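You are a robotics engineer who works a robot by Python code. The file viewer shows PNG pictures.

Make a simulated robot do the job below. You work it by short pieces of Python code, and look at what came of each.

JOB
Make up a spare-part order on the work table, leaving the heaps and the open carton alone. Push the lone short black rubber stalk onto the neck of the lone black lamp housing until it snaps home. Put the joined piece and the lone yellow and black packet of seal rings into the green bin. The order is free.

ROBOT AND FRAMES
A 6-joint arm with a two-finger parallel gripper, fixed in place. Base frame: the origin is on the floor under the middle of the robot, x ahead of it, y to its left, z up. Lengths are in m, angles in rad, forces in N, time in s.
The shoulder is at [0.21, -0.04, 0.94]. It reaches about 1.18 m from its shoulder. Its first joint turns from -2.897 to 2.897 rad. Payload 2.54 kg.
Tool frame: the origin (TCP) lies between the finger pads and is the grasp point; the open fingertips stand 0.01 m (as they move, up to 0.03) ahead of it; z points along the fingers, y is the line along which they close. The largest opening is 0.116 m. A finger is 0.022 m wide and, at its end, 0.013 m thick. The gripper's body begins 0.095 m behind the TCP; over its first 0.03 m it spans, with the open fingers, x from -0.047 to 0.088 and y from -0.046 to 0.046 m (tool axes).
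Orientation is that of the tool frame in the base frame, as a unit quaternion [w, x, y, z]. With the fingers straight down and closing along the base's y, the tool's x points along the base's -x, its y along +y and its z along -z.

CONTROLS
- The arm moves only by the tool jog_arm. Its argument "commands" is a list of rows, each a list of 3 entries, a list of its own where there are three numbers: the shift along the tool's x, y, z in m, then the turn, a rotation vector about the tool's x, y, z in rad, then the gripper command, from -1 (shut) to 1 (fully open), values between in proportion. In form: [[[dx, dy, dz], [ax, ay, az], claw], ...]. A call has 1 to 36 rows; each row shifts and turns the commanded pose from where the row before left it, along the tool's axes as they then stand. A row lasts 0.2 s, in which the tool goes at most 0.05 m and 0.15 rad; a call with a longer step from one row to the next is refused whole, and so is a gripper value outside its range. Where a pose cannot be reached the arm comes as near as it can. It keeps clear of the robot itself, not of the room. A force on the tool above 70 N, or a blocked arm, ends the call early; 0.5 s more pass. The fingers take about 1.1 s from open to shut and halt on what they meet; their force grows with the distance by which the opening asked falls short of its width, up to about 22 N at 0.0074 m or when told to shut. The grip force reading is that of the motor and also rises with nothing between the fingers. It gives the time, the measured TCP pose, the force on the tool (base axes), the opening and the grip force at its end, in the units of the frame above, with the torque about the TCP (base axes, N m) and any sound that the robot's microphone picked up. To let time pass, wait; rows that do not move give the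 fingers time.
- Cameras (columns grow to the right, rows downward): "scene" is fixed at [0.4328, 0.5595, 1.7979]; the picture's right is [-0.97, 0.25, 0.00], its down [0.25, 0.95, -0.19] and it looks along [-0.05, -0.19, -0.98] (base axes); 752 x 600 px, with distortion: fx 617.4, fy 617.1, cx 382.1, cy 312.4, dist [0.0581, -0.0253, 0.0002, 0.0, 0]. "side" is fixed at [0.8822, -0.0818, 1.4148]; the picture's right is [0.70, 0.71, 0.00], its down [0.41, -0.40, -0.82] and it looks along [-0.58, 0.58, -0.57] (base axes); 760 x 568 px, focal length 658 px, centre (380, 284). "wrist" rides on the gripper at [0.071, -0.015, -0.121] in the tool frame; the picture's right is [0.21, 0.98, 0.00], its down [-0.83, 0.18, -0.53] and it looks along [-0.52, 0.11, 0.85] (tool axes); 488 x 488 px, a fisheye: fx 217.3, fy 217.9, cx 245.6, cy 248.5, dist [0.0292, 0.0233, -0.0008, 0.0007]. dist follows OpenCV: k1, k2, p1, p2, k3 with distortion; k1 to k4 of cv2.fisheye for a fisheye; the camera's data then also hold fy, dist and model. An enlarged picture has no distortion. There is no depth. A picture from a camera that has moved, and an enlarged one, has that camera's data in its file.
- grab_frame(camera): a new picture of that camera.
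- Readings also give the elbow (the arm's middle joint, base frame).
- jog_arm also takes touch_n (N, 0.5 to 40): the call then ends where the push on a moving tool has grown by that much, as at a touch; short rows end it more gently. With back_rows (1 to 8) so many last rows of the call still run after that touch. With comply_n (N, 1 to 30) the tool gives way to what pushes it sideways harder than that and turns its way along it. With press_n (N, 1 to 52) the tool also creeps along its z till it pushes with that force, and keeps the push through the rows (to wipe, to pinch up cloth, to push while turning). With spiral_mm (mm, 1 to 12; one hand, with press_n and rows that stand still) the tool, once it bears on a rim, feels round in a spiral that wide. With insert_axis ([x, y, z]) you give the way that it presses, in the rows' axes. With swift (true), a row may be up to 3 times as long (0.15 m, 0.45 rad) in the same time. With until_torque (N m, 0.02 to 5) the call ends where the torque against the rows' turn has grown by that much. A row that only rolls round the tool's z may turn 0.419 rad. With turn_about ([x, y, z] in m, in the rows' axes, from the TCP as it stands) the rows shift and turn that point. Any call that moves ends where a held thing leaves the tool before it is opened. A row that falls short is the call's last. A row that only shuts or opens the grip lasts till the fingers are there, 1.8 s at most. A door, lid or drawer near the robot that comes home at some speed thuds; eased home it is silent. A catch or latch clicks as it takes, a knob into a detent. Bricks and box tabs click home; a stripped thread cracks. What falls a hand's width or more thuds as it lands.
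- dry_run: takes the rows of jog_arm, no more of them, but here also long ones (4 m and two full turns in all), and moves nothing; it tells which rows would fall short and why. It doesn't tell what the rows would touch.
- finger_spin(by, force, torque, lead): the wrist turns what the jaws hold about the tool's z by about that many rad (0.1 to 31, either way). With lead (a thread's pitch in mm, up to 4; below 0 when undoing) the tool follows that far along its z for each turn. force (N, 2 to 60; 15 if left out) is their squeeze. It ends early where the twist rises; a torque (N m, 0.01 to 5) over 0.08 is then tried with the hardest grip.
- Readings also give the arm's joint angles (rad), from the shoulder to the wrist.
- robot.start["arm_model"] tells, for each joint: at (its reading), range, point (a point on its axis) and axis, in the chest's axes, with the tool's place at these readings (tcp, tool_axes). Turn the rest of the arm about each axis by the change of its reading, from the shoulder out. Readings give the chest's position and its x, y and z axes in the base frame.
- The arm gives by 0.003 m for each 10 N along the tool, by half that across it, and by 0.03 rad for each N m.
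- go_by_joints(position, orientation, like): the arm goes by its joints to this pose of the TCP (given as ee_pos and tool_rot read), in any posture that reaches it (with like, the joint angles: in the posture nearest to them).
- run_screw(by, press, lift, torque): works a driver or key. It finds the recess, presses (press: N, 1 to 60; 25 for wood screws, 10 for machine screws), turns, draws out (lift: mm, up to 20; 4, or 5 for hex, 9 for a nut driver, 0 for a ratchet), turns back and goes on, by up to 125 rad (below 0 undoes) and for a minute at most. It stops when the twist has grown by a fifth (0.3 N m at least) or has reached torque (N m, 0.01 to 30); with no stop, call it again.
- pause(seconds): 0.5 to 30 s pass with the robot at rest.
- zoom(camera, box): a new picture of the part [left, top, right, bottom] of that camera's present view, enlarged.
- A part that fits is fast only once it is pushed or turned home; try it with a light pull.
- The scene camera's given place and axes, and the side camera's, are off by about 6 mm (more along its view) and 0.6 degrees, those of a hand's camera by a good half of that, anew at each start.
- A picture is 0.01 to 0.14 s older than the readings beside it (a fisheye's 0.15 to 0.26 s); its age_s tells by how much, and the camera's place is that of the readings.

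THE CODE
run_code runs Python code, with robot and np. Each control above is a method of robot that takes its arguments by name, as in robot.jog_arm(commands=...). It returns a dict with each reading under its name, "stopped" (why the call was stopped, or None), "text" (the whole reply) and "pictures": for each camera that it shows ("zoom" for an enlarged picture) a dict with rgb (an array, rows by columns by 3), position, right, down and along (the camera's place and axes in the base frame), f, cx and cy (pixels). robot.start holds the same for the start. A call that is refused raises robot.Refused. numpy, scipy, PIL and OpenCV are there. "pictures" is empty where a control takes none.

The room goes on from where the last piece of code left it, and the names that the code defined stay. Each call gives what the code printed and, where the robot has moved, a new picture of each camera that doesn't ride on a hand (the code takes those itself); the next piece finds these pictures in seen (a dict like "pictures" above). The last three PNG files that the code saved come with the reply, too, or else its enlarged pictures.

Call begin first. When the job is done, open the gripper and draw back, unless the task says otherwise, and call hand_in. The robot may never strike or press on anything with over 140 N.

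Request:
begin()

```text
The code runs in /workdir/runs/start0.
clock: 0.0
ee_pos: [0.3754, 0.2194, 1.1885]
tool_rot: [0.0, 0.0, 1.0, 0.001]
contact_force: [0.1, -0.3, -0.3]
ft_torque: [-0.02, 0.0, -0.01]
width: 0.1161
gripper_force: 0.2
joint angles: [-1.005, -0.41, 0.0, 1.351, 0.0, 1.571, 1.005]
elbow: [0.1143, -0.1885, 1.3505]
chest position: [0.2105, -0.0006, 0.9382]
chest axes: [[1.0, 0.0, -0.0005], [0.0, 1.0, 0.0], [0.0005, 0.0, 1.0]]
at 0 s; pictures: scene, side
```

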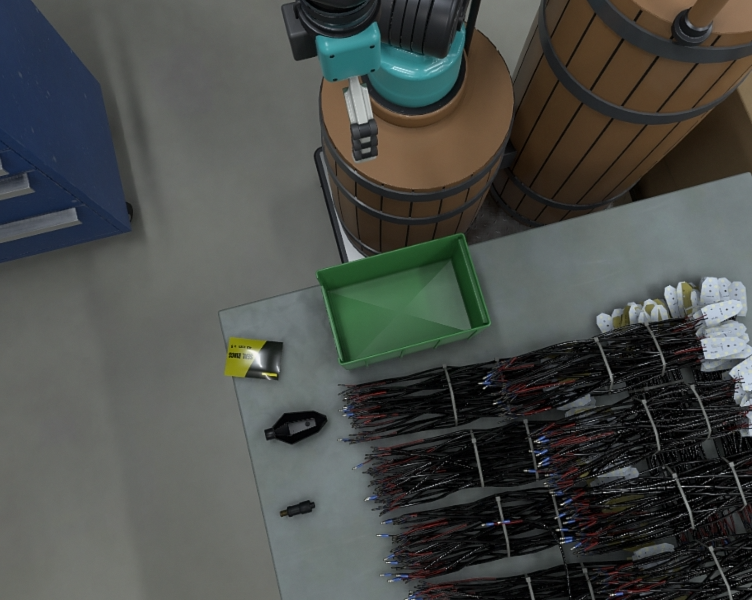

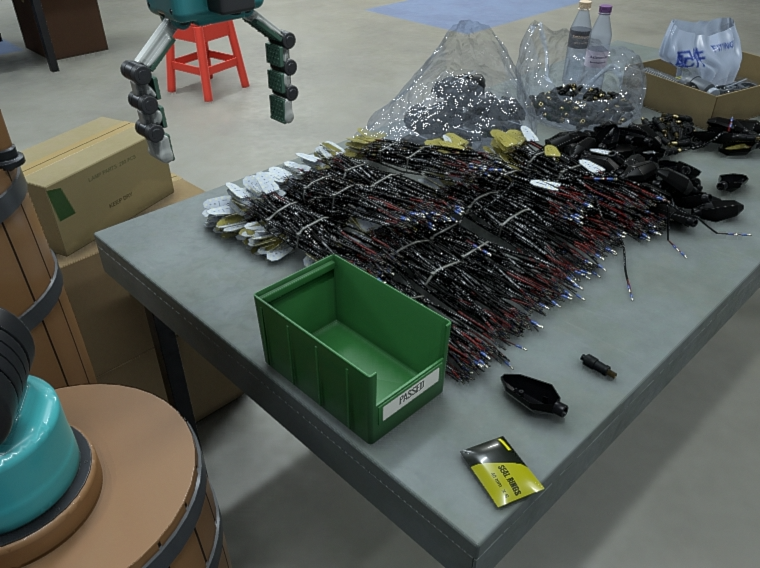

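```python
print(robot.start.keys())
print(robot.start['arm_model'])
from PIL import Image
def sv(p,name):
    Image.fromarray(np.asarray(p['rgb']).astype(np.uint8)).save(name)
def info(p):
    return {k:v for k,v in p.items() if k!='rgb'}
z1=robot.zoom(camera='scene',box=[240,390,360,530])
z2=robot.zoom(camera='side',box=[490,330,630,435])
z3=robot.zoom(camera='side',box=[445,420,565,520])
for i,z in enumerate([z1,z2,z3]):
    print(info(z['pictures']['zoom']), z['pictures']['zoom']['rgb'].shape)
    sv(z['pictures']['zoom'],f'z{i}.png')
for k,p in robot.start['pictures'].items(): print(k,info(p))
```

```text
dict_keys(['stopped', 'text', 'clock', 'ee_pos', 'tool_rot', 'contact_force', 'ft_torque', 'width', 'gripper_force', 'joint angles', 'elbow', 'chest position', 'chest axes', 'pictures', 'arm_model'])
{'at': [-1.00548, -0.40998, 0.0, 1.35106, 0.0007, 1.5701, 1.00531], 'range': [[-2.86234, 2.86234], [-0.90757, 1.46608], [0.0, 0.0], [0.48869, 2.9147], [-2.86234, 2.86234], [-2.00713, 2.00713], [-3.00197, 3.00197]], 'point': [[-0.0004, -0.04, -0.1592], [-0.0004, -0.04, 0.0008], [-0.029, -0.0849, 0.1233], [-0.0957, -0.1898, 0.409], [0.1107, 0.1355, 0.4952], [0.1642, 0.22, 0.4952], [0.1642, 0.22, 0.4302]], 'axis': [[0.0005, 0.0, -1.0], [0.0, 0.0, 0.0], [0.0, 0.0, 0.0], [0.0, 0.0, 0.0], [0.5357, 0.8444, 0.0002], [-0.8444, 0.5357, 0.0004], [0.0002, 0.001, -1.0]], 'slides': [False, False, False, False, False, False, False], 'tcp': [0.1643, 0.2202, 0.2502], 'tool_axes': [[-1.0, -0.0001, -0.0002], [-0.0001, 1.0, 0.001], [0.0002, 0.001, -1.0]]}
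{'position': array([0.4328, 0.5595, 1.7979]), 'right': array([-0.9672,  0.2539,  0.    ]), 'down': array([ 0.2492,  0.9494, -0.1914]), 'along': array([-0.0486, -0.1851, -0.9815]), 'f': 2664.1, 'cx': 728.6, 'cy': -333.9, 'age_s': 0.106} (599, 752, 3)
{'position': array([ 0.8822, -0.0818,  1.4148]), 'right': array([0.7031, 0.7111, 0.    ]), 'down': array([ 0.4065, -0.4019, -0.8205]), 'along': array([-0.5835,  0.5769, -0.5716]), 'f': 3558.3, 'cx': -593.7, 'cy': -248.8, 'age_s': 0.078} (568, 760, 3)
{'position': array([ 0.8822, -0.0818,  1.4148]), 'right': array([0.7031, 0.7111, 0.    ]), 'down': array([ 0.4065, -0.4019, -0.8205]), 'along': array([-0.5835,  0.5769, -0.5716]), 'f': 3736.2, 'cx': -330.0, 'cy': -772.5, 'age_s': 0.078} (568, 760, 3)
scene {'position': array([0.4328, 0.5595, 1.7979]), 'right': array([-0.9672,  0.2539,  0.    ]), 'down': array([ 0.2492,  0.9494, -0.1914]), 'along': array([-0.0486, -0.1851, -0.9815]), 'f': 617.4, 'cx': 382.1, 'cy': 312.4, 'fy': 617.1, 'dist': array([ 0.0581, -0.0253,  0.0002,  0.    ,  0.    ]), 'model': 'radial', 'age_s': 0.106}
wrist {'position': array([0.3063, 0.2049, 1.3091]), 'right': array([-0.2149,  0.9767,  0.0018]), 'down': array([0.8263, 0.1809, 0.5332]), 'along': array([ 0.5205,  0.116 , -0.8459]), 'f': 217.3, 'cx': 245.6, 'cy': 248.5, 'fy': 217.9, 'dist': array([ 0.0292,  0.0233, -0.0008,  0.0007]), 'model': 'fisheye', 'age_s': 0.193}
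side {'position': array([ 0.8822, -0.0818,  1.4148]), 'right': array([0.7031, 0.7111, 0.    ]), 'down': array([ 0.4065, -0.4019, -0.8205]), 'along': array([-0.5835,  0.5769, -0.5716]), 'f': 657.8, 'cx': 380.0, 'cy': 284.0, 'age_s': 0.078}
at 0 s; pictures: z0.png, z1.png, z2.png
```

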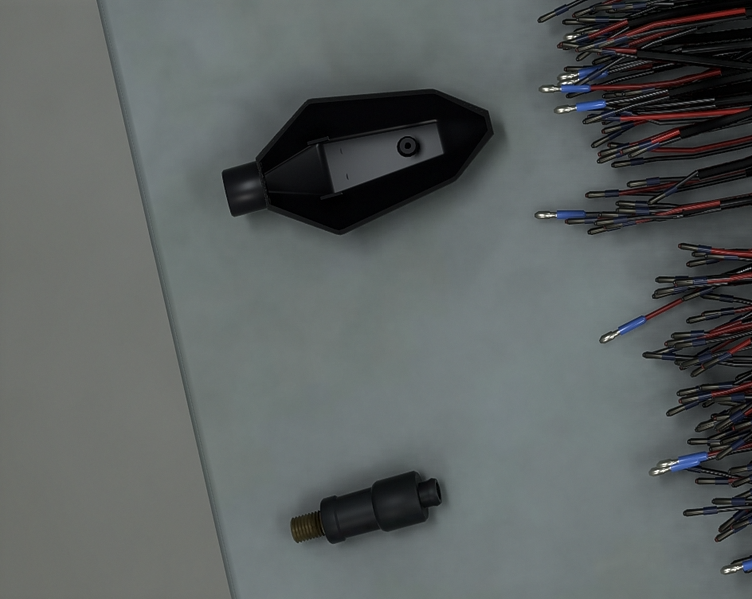

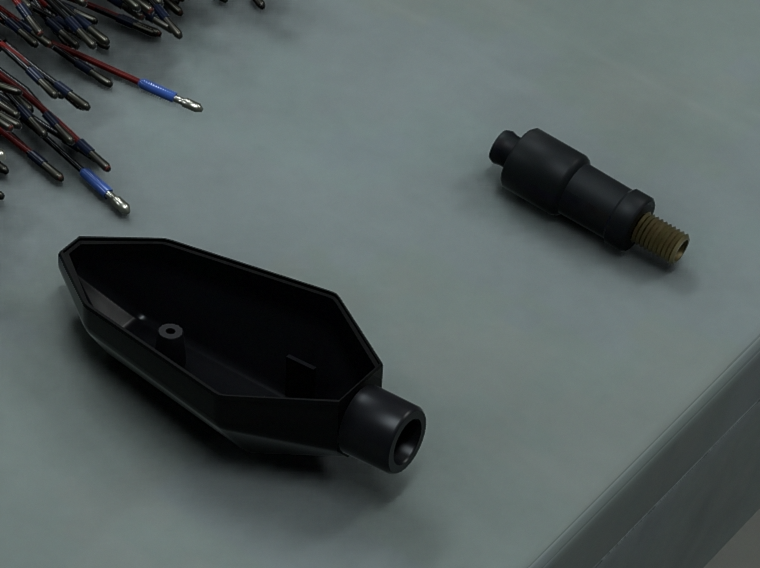

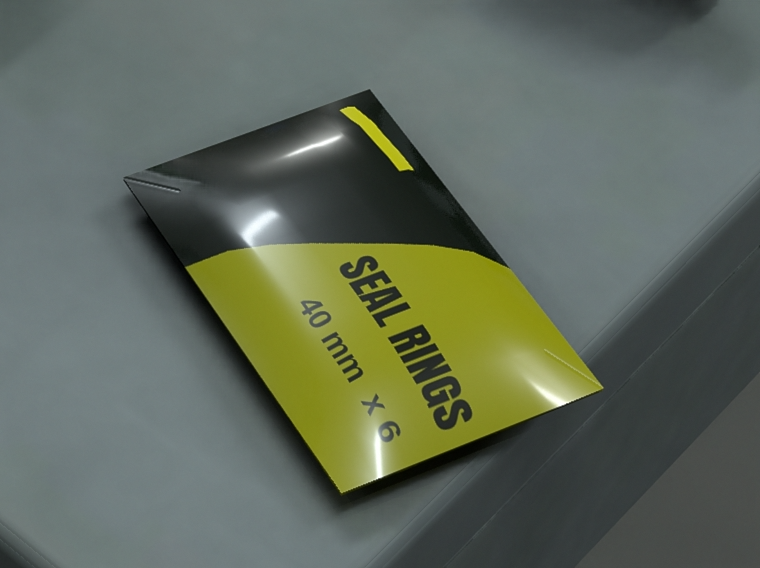

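```python
import cv2
from scipy.spatial.transform import Rotation as Rot
def ray(p,u,v):
    f=p['f'];fy=p.get('fy',f)
    K=np.array([[f,0,p['cx']],[0,fy,p['cy']],[0,0,1.]])
    m=p.get('model')
    pt=np.array([[[u,v]]],float)
    if m=='fisheye': x,y=cv2.fisheye.undistortPoints(pt,K,np.array(p['dist'],float))[0,0]
    elif m=='radial': x,y=cv2.undistortPoints(pt,K,np.array(p['dist'],float))[0,0]
    else: x,y=(u-p['cx'])/f,(v-p['cy'])/fy
    d=np.array(p['right'])*x+np.array(p['down'])*y+np.array(p['along'])
    return np.array(p['position'],float),d/np.linalg.norm(d)
def tri(*obs):
    A=np.zeros((3,3));b=np.zeros(3);rs=[ray(*o) for o in obs]
    for o,d in rs:
        M=np.eye(3)-np.outer(d,d);A+=M;b+=M@o
    X=np.linalg.solve(A,b)
    return X,[round(float(np.linalg.norm(np.cross(X-o,d))),4) for o,d in rs]
def onz(p,u,v,z):
    o,d=ray(p,u,v);return o+d*(z-o[2])/d[2]
def proj(p,X):
    X=np.atleast_2d(X)-np.array(p['position'])
    c=np.stack([X@np.array(p['right']),X@np.array(p['down']),X@np.array(p['along'])],1)
    f=p['f'];fy=p.get('fy',f)
    K=np.array([[f,0,p['cx']],[0,fy,p['cy']],[0,0,1.]])
    m=p.get('model')
    if m=='fisheye': return cv2.fisheye.projectPoints(c[None],np.zeros(3),np.zeros(3),K,np.array(p['dist'],float))[0][0]
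    if m=='radial': return cv2.projectPoints(c,np.zeros(3),np.zeros(3),K,np.array(p['dist'],float))[0][:,0]
    return np.stack([c[:,0]/c[:,2]*f+p['cx'],c[:,1]/c[:,2]*fy+p['cy']],1)
np.set_printoptions(precision=4,suppress=True)
a=z1['pictures']['zoom'];b=z2['pictures']['zoom']
S0=robot.start['pictures']['scene'];D0=robot.start['pictures']['side']
print('boss',tri((a,407,146),(b,170,330)))
print('tip',tri((a,491,122),(b,68,245)))
print('neck end',tri((a,226,193),(b,408,443)))
print('thread end',tri((a,293,530),(b,680,249)))
print('spigot end',tri((a,437,491),(b,497,146)))
print('table corner',tri((S0,219,311),(D0,478,548)))
print('bin',tri((S0,318,272),(D0,376,374)),tri((S0,342,366),(D0,451,321)),tri((S0,463,234),(D0,255,294)),tri((S0,490,324),(D0,335,255)))
print('packet',tri((S0,230,337),(D0,498,508)),tri((S0,225,375),(D0,544,487)),tri((S0,283,342),(D0,461,452)),tri((S0,280,380),(D0,503,435)))
sv(robot.start['pictures']['wrist'],'w.png')
```

```text
boss (array([0.5488, 0.5162, 0.778 ]), [0.003, 0.003])
tip (array([0.5157, 0.5161, 0.7855]), [0.0033, 0.0033])
neck end (array([0.6169, 0.5161, 0.7874]), [0.0029, 0.0029])
thread end (array([0.6226, 0.6409, 0.773 ]), [0.0032, 0.0032])
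spigot end (array([0.5678, 0.6409, 0.7747]), [0.0032, 0.0032])
table corner (array([0.6517, 0.2933, 0.7639]), [0.003, 0.003])
bin (array([0.4711, 0.3088, 0.8942]), [0.0068, 0.0068]) (array([0.4678, 0.4528, 0.8899]), [0.003, 0.003]) (array([0.241 , 0.3057, 0.8925]), [0.005, 0.005]) (array([0.2414, 0.45  , 0.8912]), [0.0055, 0.0055])
packet (array([0.6404, 0.3438, 0.7747]), [0.0023, 0.0023]) (array([0.6613, 0.4042, 0.7766]), [0.0027, 0.0027]) (array([0.5578, 0.3755, 0.7761]), [0.0036, 0.0036]) (array([0.5771, 0.4358, 0.7751]), [0.0039, 0.0039])
at 0 s; pictures: w.png
```

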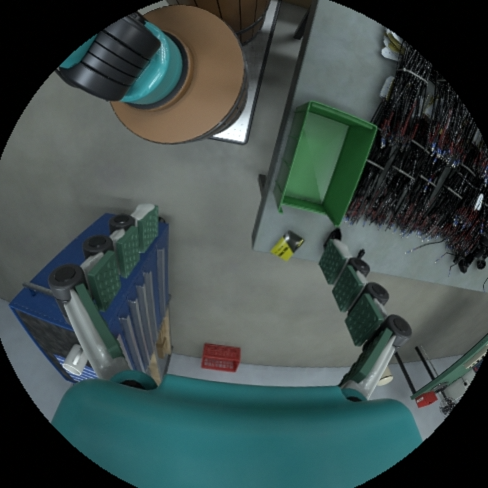

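```python
ST={'r':robot.start,'claw':1.0}
def q2R(q): return Rot.from_quat([q[1],q[2],q[3],q[0]])
def R2q(R):
    q=R.as_quat();return [float(q[3]),float(q[0]),float(q[1]),float(q[2])]
def cur(): return np.array(ST['r']['ee_pos'],float),q2R(ST['r']['tool_rot'])
def show(r):
    print('t',r['clock'],'pos',r['ee_pos'],'q',r['tool_rot'],'F',r['contact_force'],'T',r['ft_torque'],'w',r['width'],'g',r['gripper_force'],'stop',r['stopped'])
def mkrows(P,R,claw,step=0.03,astep=0.1,p0=None,R0=None,ease=True):
    if p0 is None: p0,R0=cur()
    P=np.array(P,float);rv=(R0.inv()*R).as_rotvec()
    n=int(max(1,np.ceil(np.linalg.norm(P-p0)/step),np.ceil(np.linalg.norm(rv)/astep)))
    w=[1.]*n
    if ease and n>=2: w=[.35,.65]+[1.]*(n-2)+[.65,.35]
    s=np.concatenate([[0],np.cumsum(w)])/np.sum(w)
    rows=[]
    for i in range(len(w)):
        Ra=R0*Rot.from_rotvec(rv*s[i]);ds=s[i+1]-s[i]
        rows.append([Ra.inv().apply((P-p0)*ds).tolist(),(rv*ds).tolist(),float(claw)])
    return rows
def jog(rows,quiet=False,**kw):
    r=robot.jog_arm(commands=rows,**kw);ST['r']=r;ST['claw']=rows[-1][2]
    if not quiet: show(r)
    return r
def goto(P,R=None,claw=None,step=0.03,astep=0.1,quiet=False,**kw):
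    if R is None: R=cur()[1]
    if claw is None: claw=ST['claw']
    rows=mkrows(P,R,claw,step,astep)
    for i in range(0,len(rows),36):
        r=jog(rows[i:i+36],quiet=True,**kw)
        if r['stopped']: break
    if not quiet: show(r)
    return r
def grip(c,n=1): return jog([[[0,0,0],[0,0,0],float(c)]]*n)
def cw(w): return 2*w/0.116-1
RD=q2R([0,0,1,0])
def ori(yaw=0,pitch=0):
    # yaw about base z (deg); pitch about base y before yaw (deg): + tips the fingers toward -x
    return Rot.from_euler('z',yaw,degrees=True)*Rot.from_euler('y',pitch,degrees=True)*RD
def dry(P,R,p0=None,R0=None):
    rows=mkrows(P,R,ST['claw'],0.2,0.4,p0,R0,ease=False)
    return robot.dry_run(commands=rows)['text']
def frame(c):
    return robot.grab_frame(camera=c)['pictures'][c]
def zoom(c,box):
    return robot.zoom(camera=c,box=[int(round(x)) for x in box])['pictures']['zoom']
print(dry([0.60,0.56,0.95],ori()))
r=goto([0.55,0.45,1.10],ori())
r=goto([0.60,0.56,0.92],ori())
print(r['text'])
W1=frame('wrist');sv(W1,'w.png');print(info(W1))
```

```text
every row is in reach
t 3.6 pos [0.5499, 0.4512, 1.1007] q [-0.001, 0.0, 1.0, 0.0] F [0.3, 0.2, 0.1] T [0.02, 0.01, 0.02] w 0.1161 g 0.0 stop None
t 6.0 pos [0.6001, 0.5593, 0.9186] q [-0.001, 0.0, 1.0, 0.0] F [-1.0, 0.1, -0.6] T [-0.03, 0.0, -0.02] w 0.1161 g 0.0 stop None
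clock: 6.0
ee_pos: [0.6001, 0.5593, 0.9186]
tool_rot: [-0.001, 0.0, 1.0, 0.0]
contact_force: [-1.0, 0.1, -0.6]
ft_torque: [-0.03, 0.0, -0.02]
width: 0.1161
gripper_force: 0.0
joint angles: [-0.993, 0.588, 0.0, 1.946, 0.002, 1.571, 0.993]
elbow: [0.3443, 0.1667, 1.3115]
joints allow a turn about the tool's z of: [1.92, -4.014]
chest position: [0.2105, 0.0014, 0.9392]
chest axes: [[1.0, 0.0, -0.0008], [0.0, 1.0, -0.0015], [0.0008, 0.0015, 1.0]]
{'position': array([0.5313, 0.5439, 1.0385]), 'right': array([-0.2152,  0.9766, -0.0015]), 'down': array([0.8262, 0.1829, 0.5329]), 'along': array([ 0.5207,  0.1135, -0.8462]), 'f': 217.3, 'cx': 245.6, 'cy': 248.5, 'fy': 217.9, 'dist': array([ 0.0292,  0.0233, -0.0008,  0.0007]), 'model': 'fisheye', 'age_s': 0.205}
at 6 s; pictures: scene, side, w.png
```

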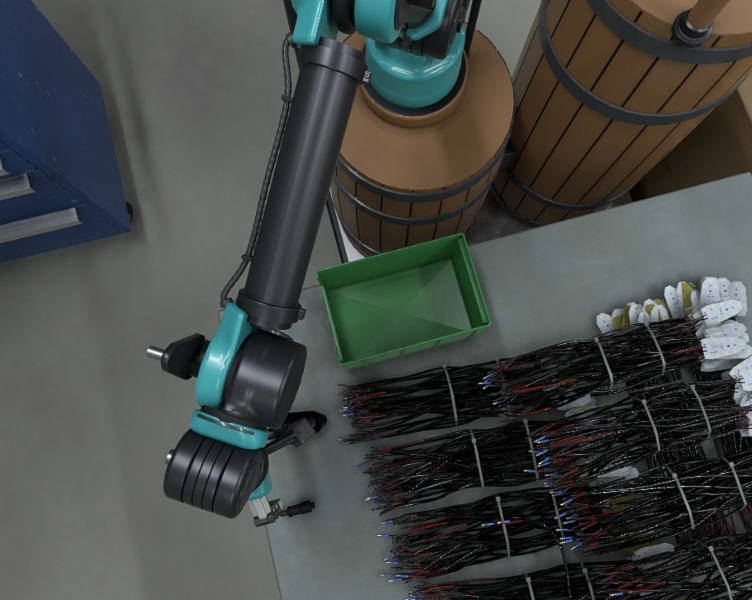

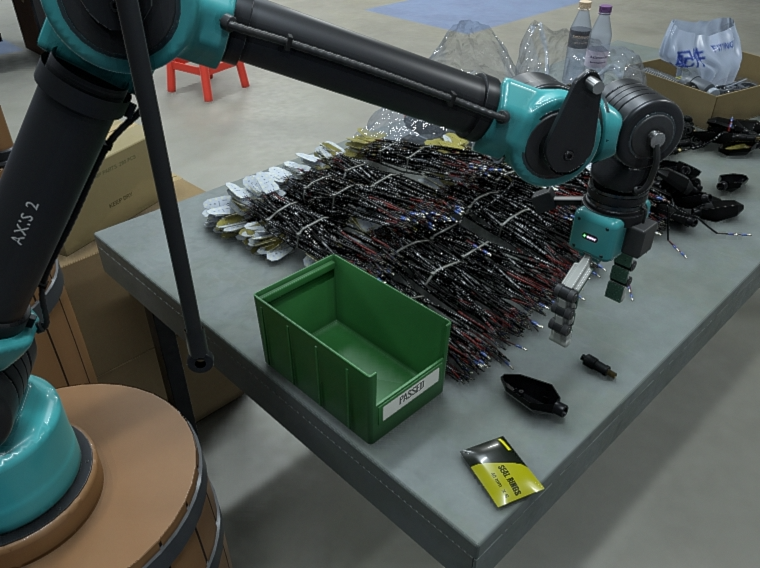

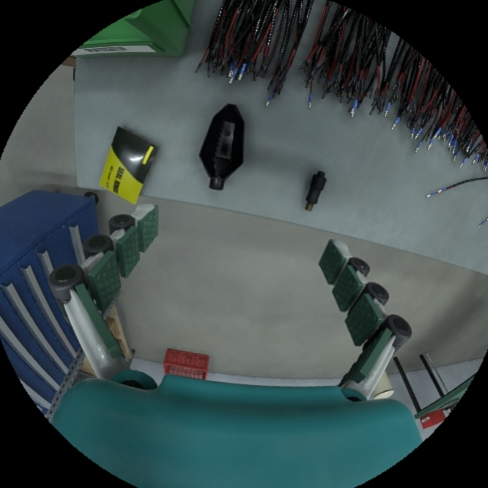

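```python
def gam(p,g=0.6):
    im=np.asarray(p['rgb']).astype(float)/255
    return (255*im**g).astype(np.uint8)
def svg(p,name,g=0.6): Image.fromarray(gam(p,g)).save(name)
def cat(ps,name,g=0.7):
    ims=[gam(p,g) if isinstance(p,dict) else p for p in ps];h=max(i.shape[0] for i in ims)
    ims=[np.pad(i,((0,h-i.shape[0]),(0,0),(0,0))) for i in ims]
    Image.fromarray(np.concatenate(ims,1)).save(name)
Wh=zoom('wrist',[172,97,272,197]);Ws=zoom('wrist',[275,150,355,230])
cat([Wh,Ws],'a.png',0.55)
f0=zoom('side',[510,180,700,360])
grip(cw(0.02))
f1=zoom('side',[510,180,700,360])
cat([f0,f1],'b.png')
Hs=zoom('side',[485,350,585,425])
svg(Hs,'c.png',0.45)
```

```text
t 7.4 pos [0.6, 0.5593, 0.919] q [-0.002, 0.0, 1.0, -0.002] F [-0.9, 0.0, -0.3] T [0.01, -0.01, 0.02] w 0.0204 g 0.1 stop None
at 7 s; pictures: scene, side, a.png, b.png, c.png
```

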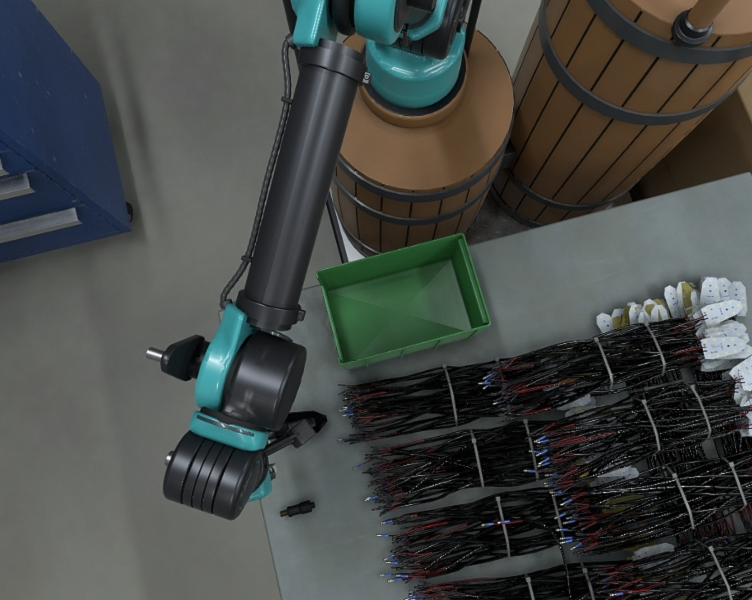

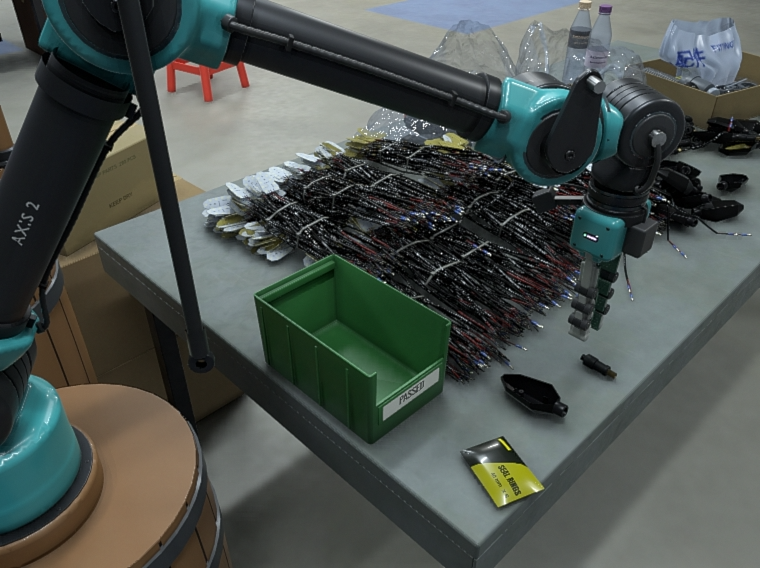

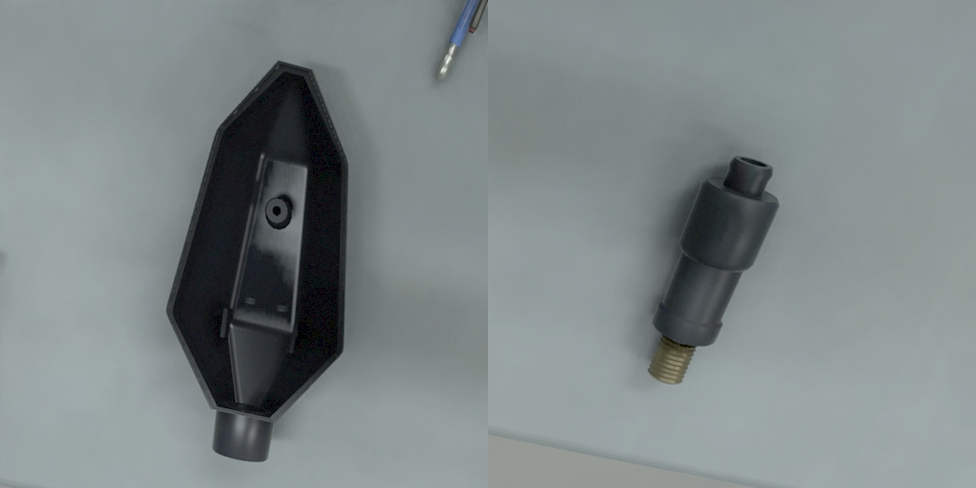

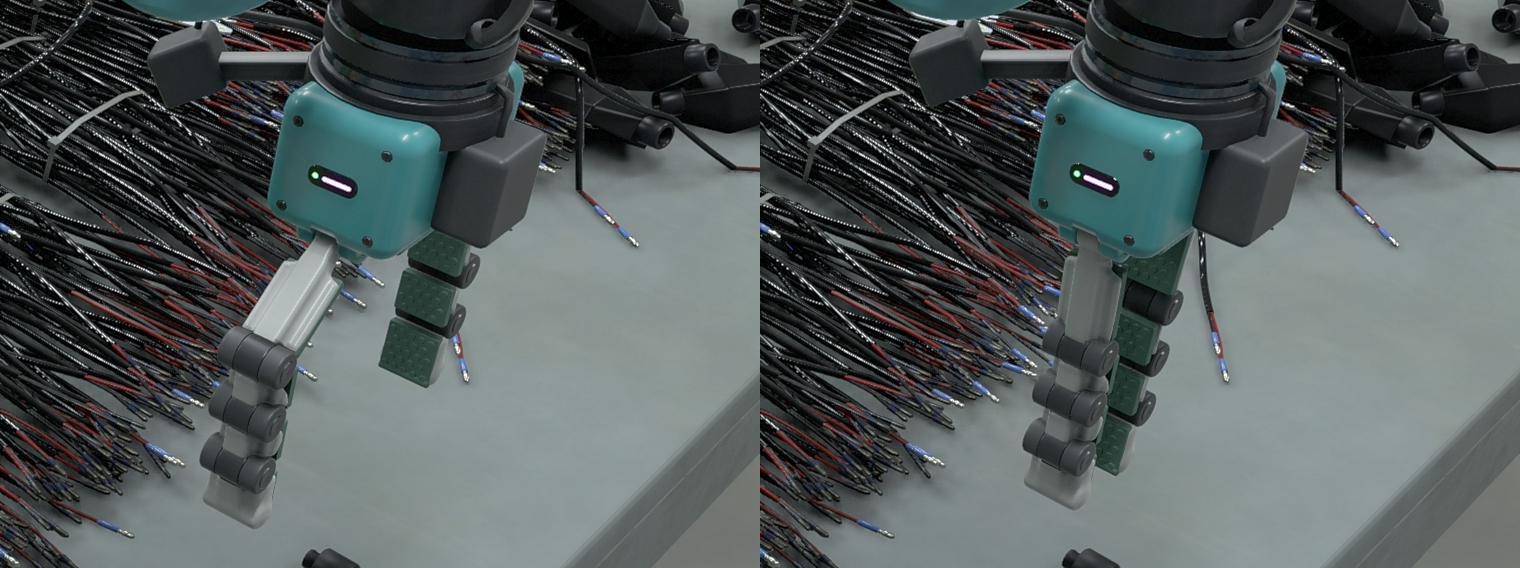

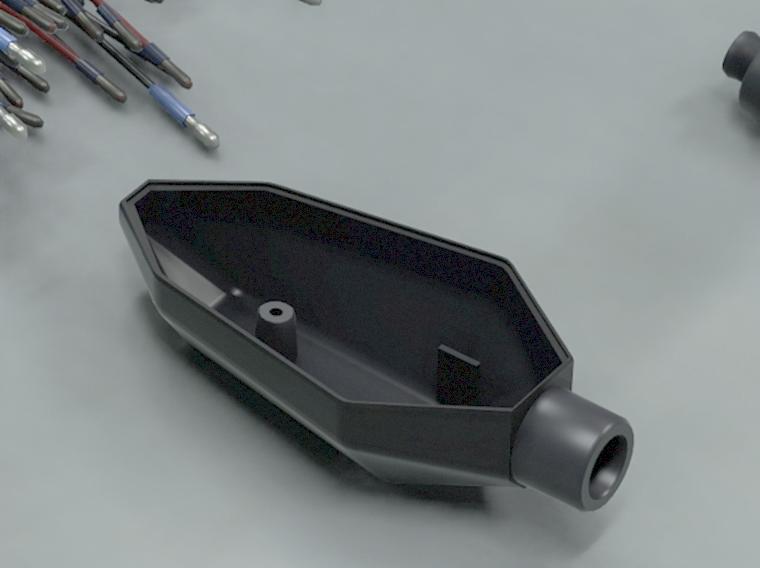

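```python
r=goto([0.60,0.585,0.83],ori())
W2=frame('wrist');sv(W2,'w.png')
r=goto([0.60,0.585,0.805],ori(),step=0.01)
r=goto([0.60,0.585,0.78],ori(),step=0.002,touch_n=2.5)
print(r['text'])
r=robot.pause(seconds=0.5);ST['r']=r;show(r)
t1=zoom('side',[530,330,640,430])
W3=frame('wrist')
def zoomat(c,X,half,ref=None):
    p=ref if ref is not None else (frame(c) if c=='wrist' else robot.start['pictures'][c])
    u,v=proj(p,X)[0]
    h,w=p['rgb'].shape[:2]
    hv=half*h/w
    return zoom(c,[max(0,u-half),max(0,v-hv),min(w,u+half),min(h,v+hv)])
t2=zoomat('wrist',[0.6,0.585,0.77],45,W3)
t3=zoomat('wrist',[0.567,0.516,0.785],90,W3)
t4=zoomat('wrist',[0.595,0.641,0.775],55,W3)
cat([t1,t2],'a.png');cat([t3,t4],'b.png',0.5)
r=goto([0.60,0.585,0.85],ori(),step=0.02)
```

```text
t 9.0 pos [0.5993, 0.5848, 0.8302] q [0.003, 0.0, 1.0, 0.001] F [-0.5, -0.1, 0.2] T [-0.04, -0.01, 0.01] w 0.0204 g 0.1 stop None
t 10.3 pos [0.6005, 0.5857, 0.8039] q [-0.001, 0.0, 1.0, 0.002] F [0.5, -0.2, -0.5] T [0.01, 0.02, 0.0] w 0.0204 g 0.1 stop None
t 12.9 pos [0.6017, 0.5837, 0.7896] q [-0.001, 0.0, 1.0, 0.002] F [0.5, 0.2, -0.4] T [-0.01, -0.01, -0.02] w 0.0204 g 0.1 stop stopped in row 11: the force on the tool changed by as much as was asked; the commanded pose now lies on the row's line, as far along as the tool got
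clock: 12.9
ee_pos: [0.6017, 0.5837, 0.7896]
tool_rot: [-0.001, 0.0, 1.0, 0.002]
contact_force: [0.5, 0.2, -0.4]
ft_torque: [-0.01, -0.01, -0.02]
width: 0.0204
gripper_force: 0.1
joint angles: [-1.009, 0.768, 0.0, 2.171, 0.005, 1.569, 1.009]
elbow: [0.3709, 0.2244, 1.2594]
joints allow a turn about the tool's z of: [1.92, -4.014]
chest position: [0.2112, 0.0014, 0.9386]
chest axes: [[1.0, 0.0, -0.0008], [0.0, 1.0, -0.0016], [0.0008, 0.0016, 1.0]]
stopped in row 11: the force on the tool changed by as much as was asked; the commanded pose now lies on the row's line, as far along as the tool got
t 13.5 pos [0.6008, 0.5847, 0.7897] q [0.003, 0.0, 1.0, 0.001] F [-1.2, 0.3, -0.7] T [0.0, -0.04, -0.01] w 0.0204 g 0.1 stop None
t 15.1 pos [0.6005, 0.5849, 0.85] q [-0.002, 0.0, 1.0, 0.001] F [0.2, 0.2, 0.4] T [0.0, 0.01, -0.03] w 0.0204 g 0.0 stop None
at 15 s; pictures: scene, side, w.png, a.png, b.png
```

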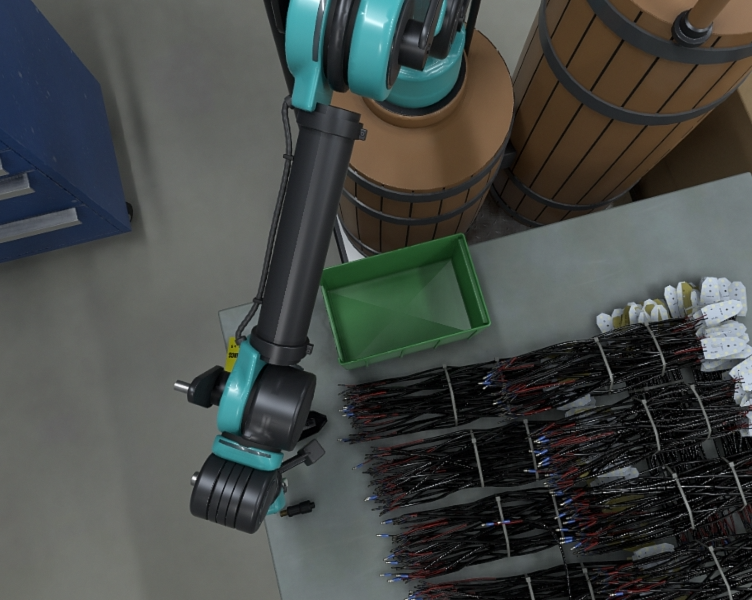

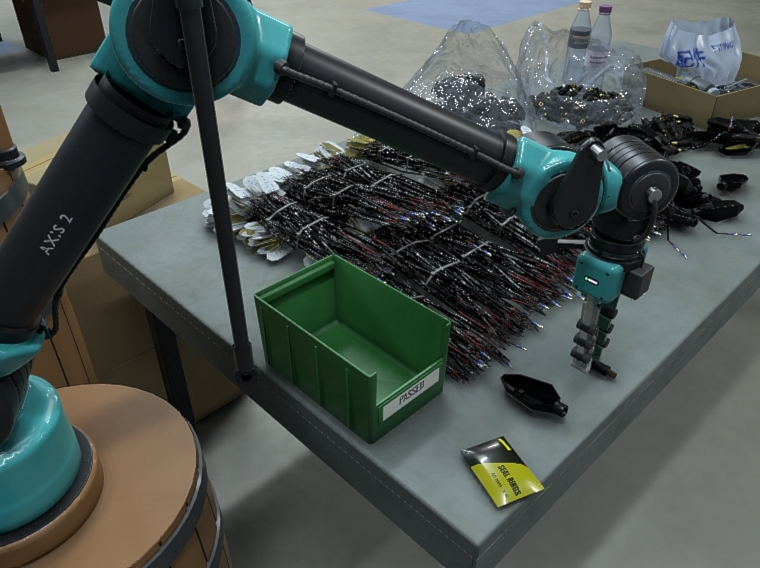

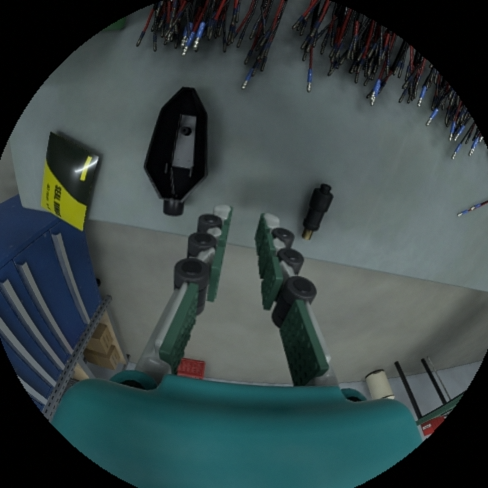

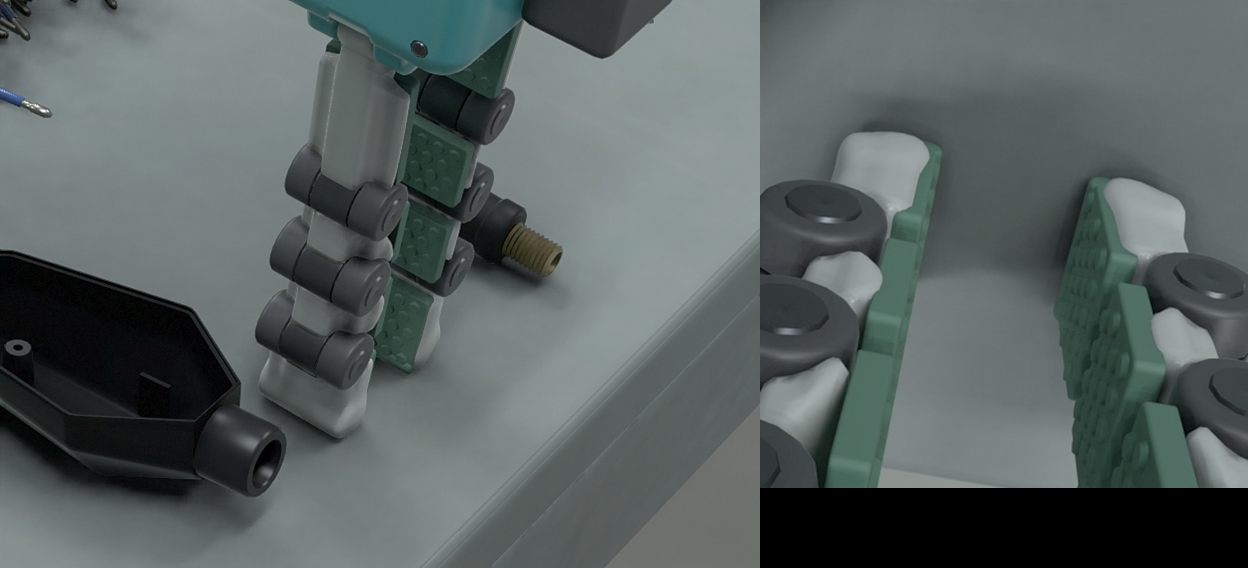

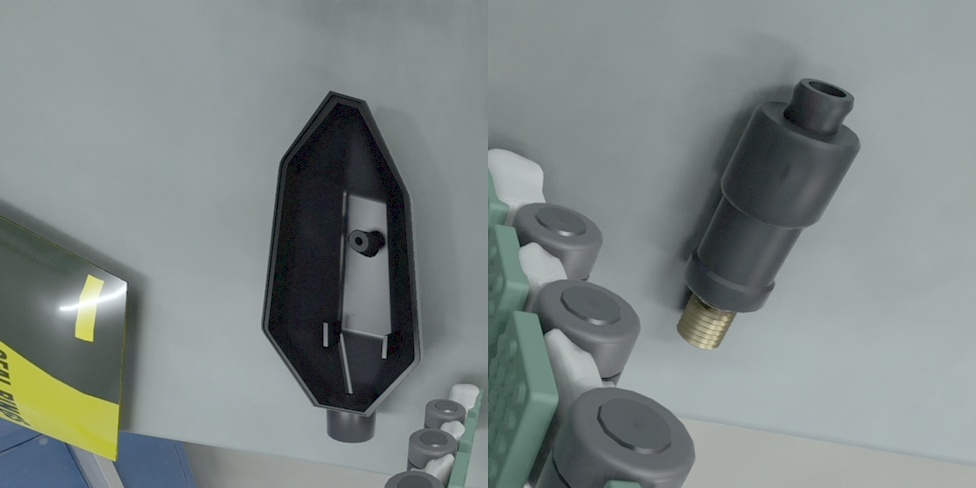

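```python
grip(1)
HC=np.array([0.567,0.516,0.785]);SC=np.array([0.595,0.641,0.774])
views={}
def look(name,P,R):
    r=goto(P,R,astep=0.14)
    r=robot.pause(seconds=0.5);ST['r']=r
    W=frame('wrist')
    views[name]=dict(pose=cur(),W=W,H=zoomat('wrist',HC,62,W),S=zoomat('wrist',SC,42,W))
for nm,P,R in [('y90',[0.575,0.50,0.88],ori(90)),('y180',[0.58,0.55,0.88],ori(180)),('ym90',[0.575,0.60,0.88],ori(-90))]:
    print(dry(P,R))
look('y90',[0.575,0.50,0.88],ori(90))
look('y180',[0.585,0.55,0.88],ori(175))
goto([0.58,0.56,0.90],ori(40),astep=0.14)
look('ym90',[0.575,0.60,0.88],ori(-90))
for i,k in enumerate(['y90','y180','ym90']):
    cat([views[k]['H'],views[k]['S'],views[k]['W']],f'v{i}.png',0.5)
```

```text
t 16.2 pos [0.6003, 0.5859, 0.8501] q [-0.004, 0.0, 1.0, -0.002] F [0.6, 0.4, 0.4] T [-0.01, -0.02, 0.02] w 0.1155 g 0.1 stop None
every row is in reach
every row is in reach
every row is in reach
t 19.4 pos [0.5758, 0.5007, 0.8804] q [0.002, -0.707, 0.707, -0.001] F [0.4, -0.1, 0.1] T [0.0, 0.02, 0.0] w 0.1155 g 0.0 stop None
t 22.7 pos [0.5843, 0.5492, 0.8806] q [-0.001, 0.999, -0.042, -0.002] F [0.5, 0.8, 0.0] T [0.0, -0.01, -0.01] w 0.1155 g 0.0 stop None
t 27.5 pos [0.5814, 0.561, 0.899] q [0.001, -0.342, 0.94, -0.001] F [-0.5, 0.1, 0.1] T [0.01, -0.01, 0.0] w 0.1155 g 0.1 stop None
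t 31.8 pos [0.5735, 0.5998, 0.8807] q [0.002, 0.707, 0.707, -0.003] F [-0.1, 0.3, 0.3] T [-0.02, 0.01, -0.01] w 0.1155 g 0.1 stop None
at 32 s; pictures: scene, side, v0.png, v1.png, v2.png
```

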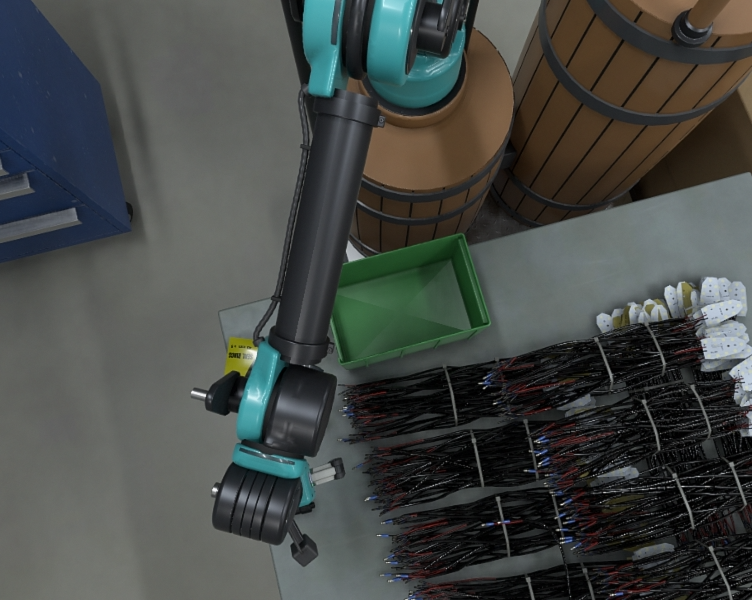

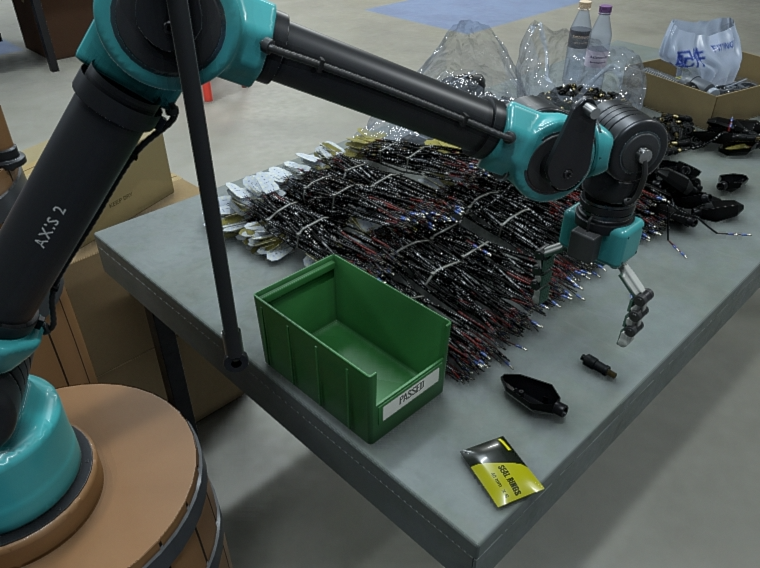

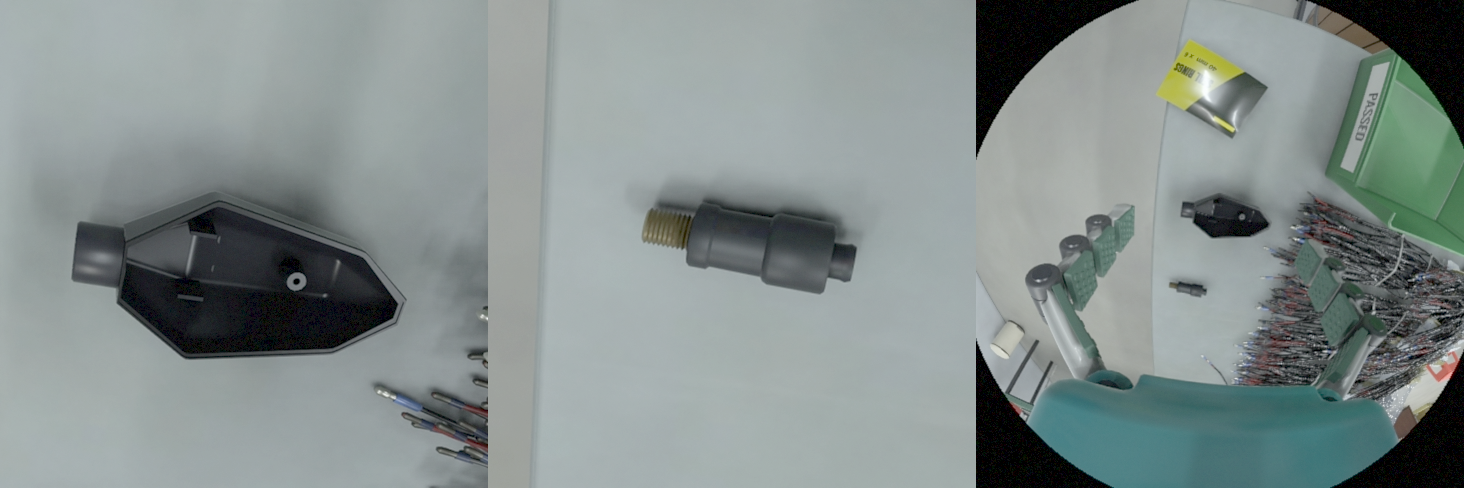

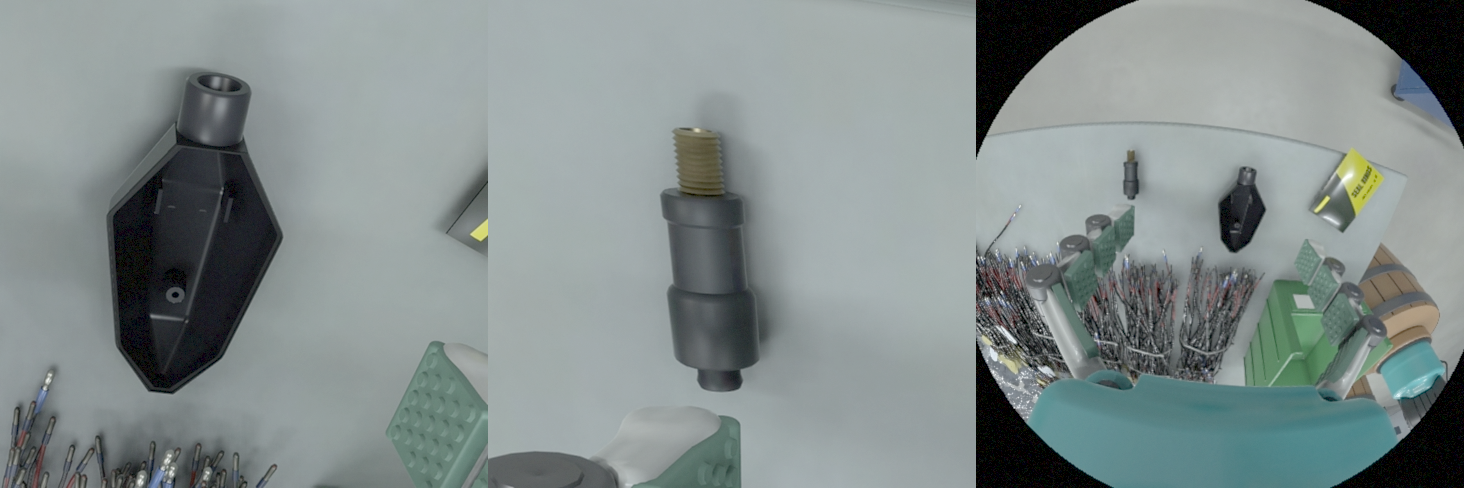

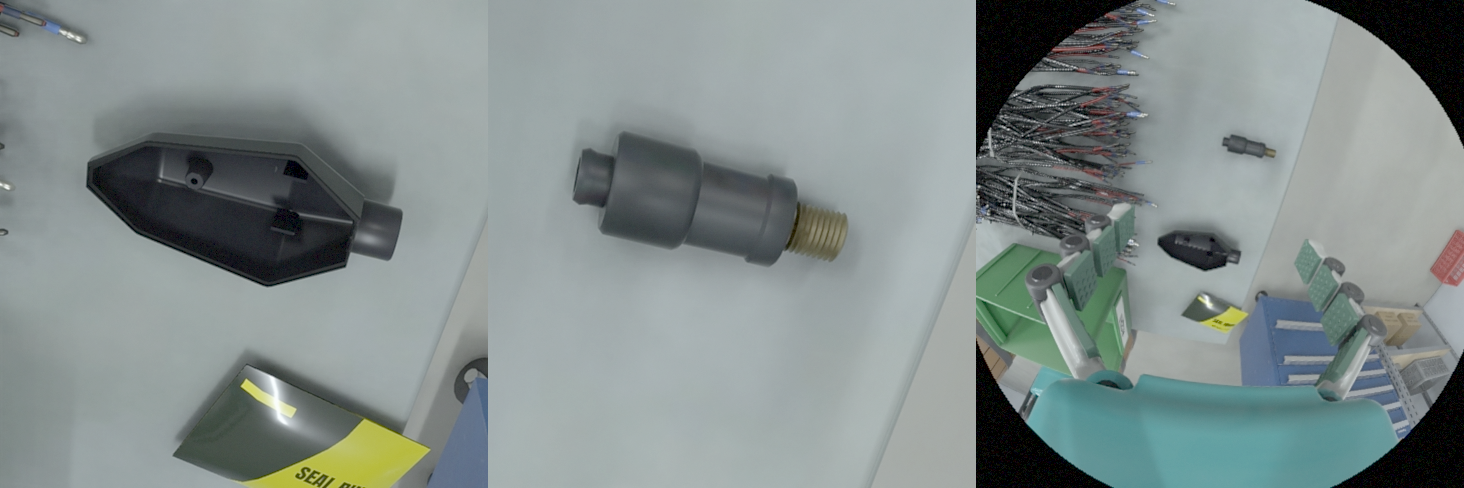

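```python
from scipy.optimize import least_squares
names=['Tm','Tp','Sm','Sp','Wm','Wp','Nm','Np','B']
OBS=[('wrist',Wh,ori(0),[(278,62),(313,70),(218,128),(348,163),(167,313),(343,352),(213,410),(273,421),(277,211)]),
('wrist',t3,ori(0),[(331,92),(366,101),(281,163),(411,197),(262,329),(417,360),(313,405),(366,415),(358,241)]),
('wrist',views['y90']['H'],ori(90),[(406,299),(398,322),(364,252),(334,352),(219,200),(185,358),(123,242),(117,302),(296,282)]),
('wrist',views['y180']['H'],ori(175),[(174,394),(150,391),(222,359),(116,345),(283,237),(107,215),(246,152),(177,145),(175,295)]),
('wrist',views['ym90']['H'],ori(-90),[(87,187),(88,168),(135,232),(150,141),(268,287),(296,156),(347,267),(360,220),(194,180)]),
('side',Hs,None,[(120,203),(149,180),(157,279),(270,183),(344,402),(510,259),(513,411),(573,359),(276,312)]),
('scene',a,None,[(489,110),(494,134),(433,89),(458,178),(308,99),(341,234),(257,159),(268,207),(407,146)])]
def corr(p,d,Rt=None):
    q=dict(p);t=np.array(d[:3]);w=np.array(d[3:])
    if Rt is not None: t=Rt.apply(t);w=Rt.apply(w)
    Rw=Rot.from_rotvec(w)
    q['position']=np.array(p['position'])+t
    for k in('right','down','along'): q[k]=Rw.apply(np.array(p[k]))
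    return q
X0=np.array([tri(*[(o[1],*o[3][i]) for o in OBS[:5]])[0] for i in range(9)]);print(X0)
def res(x):
    X=x[:27].reshape(9,3);D={'wrist':x[27:33],'side':x[33:39],'scene':x[39:45]};E=x[45:].reshape(5,6)
    out=[]
    for j,(c,p,Rt,uv) in enumerate(OBS):
        q=corr(p,D[c],Rt)
        if c=='wrist': q=corr(q,E[j])
        out.append((proj(q,X)-np.array(uv)).ravel()/1.3)
    out+= [D['wrist']/np.array([.0025]*3+[.005]*3),D['side']/np.array([.005]*3+[.008]*3),D['scene']/np.array([.005]*3+[.008]*3),(E/np.array([.0005]*3+[.002]*3)).ravel()]
    return np.concatenate(out)
sol=least_squares(res,np.concatenate([X0.ravel(),np.zeros(48)]),x_scale=1e-3)
x=sol.x;XH=x[:27].reshape(9,3)
for n,v in zip(names,XH):print(n,v)
DW,DS,DC=x[27:33],x[33:39],x[39:45]
print(DW,DS,DC);print(x[45:].reshape(5,6));print(np.sqrt(np.mean(sol.fun[:126]**2))*1.3)
cov=np.linalg.inv(sol.jac.T@sol.jac);print(np.sqrt(np.diag(cov))[24:33])
for i in range(5):
    r=robot.pause(seconds=0.5);ST['r']=r;show(r);print(r['joint angles'],r['chest position'])
```

```text
[[0.5114 0.5202 0.779 ]
 [0.5113 0.5287 0.7791]
 [0.5291 0.5072 0.7814]
 [0.5291 0.5426 0.7801]
 [0.5759 0.499  0.7872]
 [0.5755 0.5508 0.7865]
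 [0.5997 0.5155 0.79  ]
 [0.5992 0.5344 0.79  ]
 [0.5449 0.5249 0.7705]]
Tm [0.513  0.5212 0.7818]
Tp [0.513  0.5298 0.7821]
Sm [0.5305 0.5083 0.7836]
Sp [0.5305 0.5433 0.7838]
Wm [0.5762 0.5004 0.7901]
Wp [0.5759 0.5515 0.7901]
Nm [0.5994 0.5167 0.7931]
Np [0.5992 0.5352 0.7929]
B [0.5459 0.5259 0.7737]
[-0.0029  0.0019  0.0003  0.0002  0.0049  0.0014] [0.0013 0.0037 0.001  0.0003 0.0017 0.0047] [ 0.0005  0.0033  0.0004  0.0084  0.0006 -0.003 ]
[[-0.0001 -0.0003  0.0005 -0.0014  0.0004 -0.0002]
 [ 0.0001 -0.     -0.0002  0.0001  0.0003  0.0017]
 [ 0.0002  0.0005 -0.0002  0.0014 -0.0009 -0.0016]
 [-0.0001 -0.0006  0.     -0.0017  0.0002  0.0001]
 [-0.      0.0004 -0.0001  0.0015 -0.0003 -0.0003]]
0.9768605914195819
[0.0004 0.0004 0.0027 0.0007 0.0007 0.0023 0.0031 0.003  0.0036]
t 32.8 pos [0.5735, 0.5998, 0.8807] q [0.001, 0.706, 0.709, -0.003] F [1.3, -0.2, 1.3] T [-0.02, 0.01, -0.02] w 0.1155 g 0.0 stop None
[-1.054, 0.665, 0.0, 1.997, 0.0, 1.574, 2.621] [0.2112, 0.0014, 0.9386]
t 33.3 pos [0.5735, 0.5998, 0.8807] q [0.001, 0.706, 0.709, -0.003] F [-0.4, -0.4, 0.1] T [-0.01, 0.01, 0.0] w 0.1155 g 0.1 stop None
[-1.054, 0.665, 0.0, 1.997, 0.0, 1.574, 2.621] [0.2112, 0.0014, 0.9386]
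t 33.8 pos [0.5735, 0.5998, 0.8807] q [0.001, 0.706, 0.709, -0.003] F [-0.2, 0.1, 0.0] T [0.0, 0.01, -0.04] w 0.1155 g 0.1 stop None
[-1.054, 0.665, 0.0, 1.997, 0.0, 1.574, 2.621] [0.2112, 0.0014, 0.9386]
t 34.3 pos [0.5735, 0.5998, 0.8807] q [0.001, 0.706, 0.709, -0.003] F [0.2, -0.4, 0.2] T [0.01, -0.01, 0.04] w 0.1155 g 0.0 stop None
[-1.054, 0.665, 0.0, 1.997, 0.0, 1.574, 2.621] [0.2112, 0.0014, 0.9386]
t 34.8 pos [0.5735, 0.5998, 0.8807] q [0.001, 0.706, 0.709, -0.003] F [-0.4, -0.3, 0.2] T [0.01, 0.0, 0.0] w 0.1155 g 0.0 stop None
[-1.054, 0.665, 0.0, 1.997, 0.0, 1.574, 2.621] [0.2112, 0.0014, 0.9386]
at 35 s; pictures: scene, side
```

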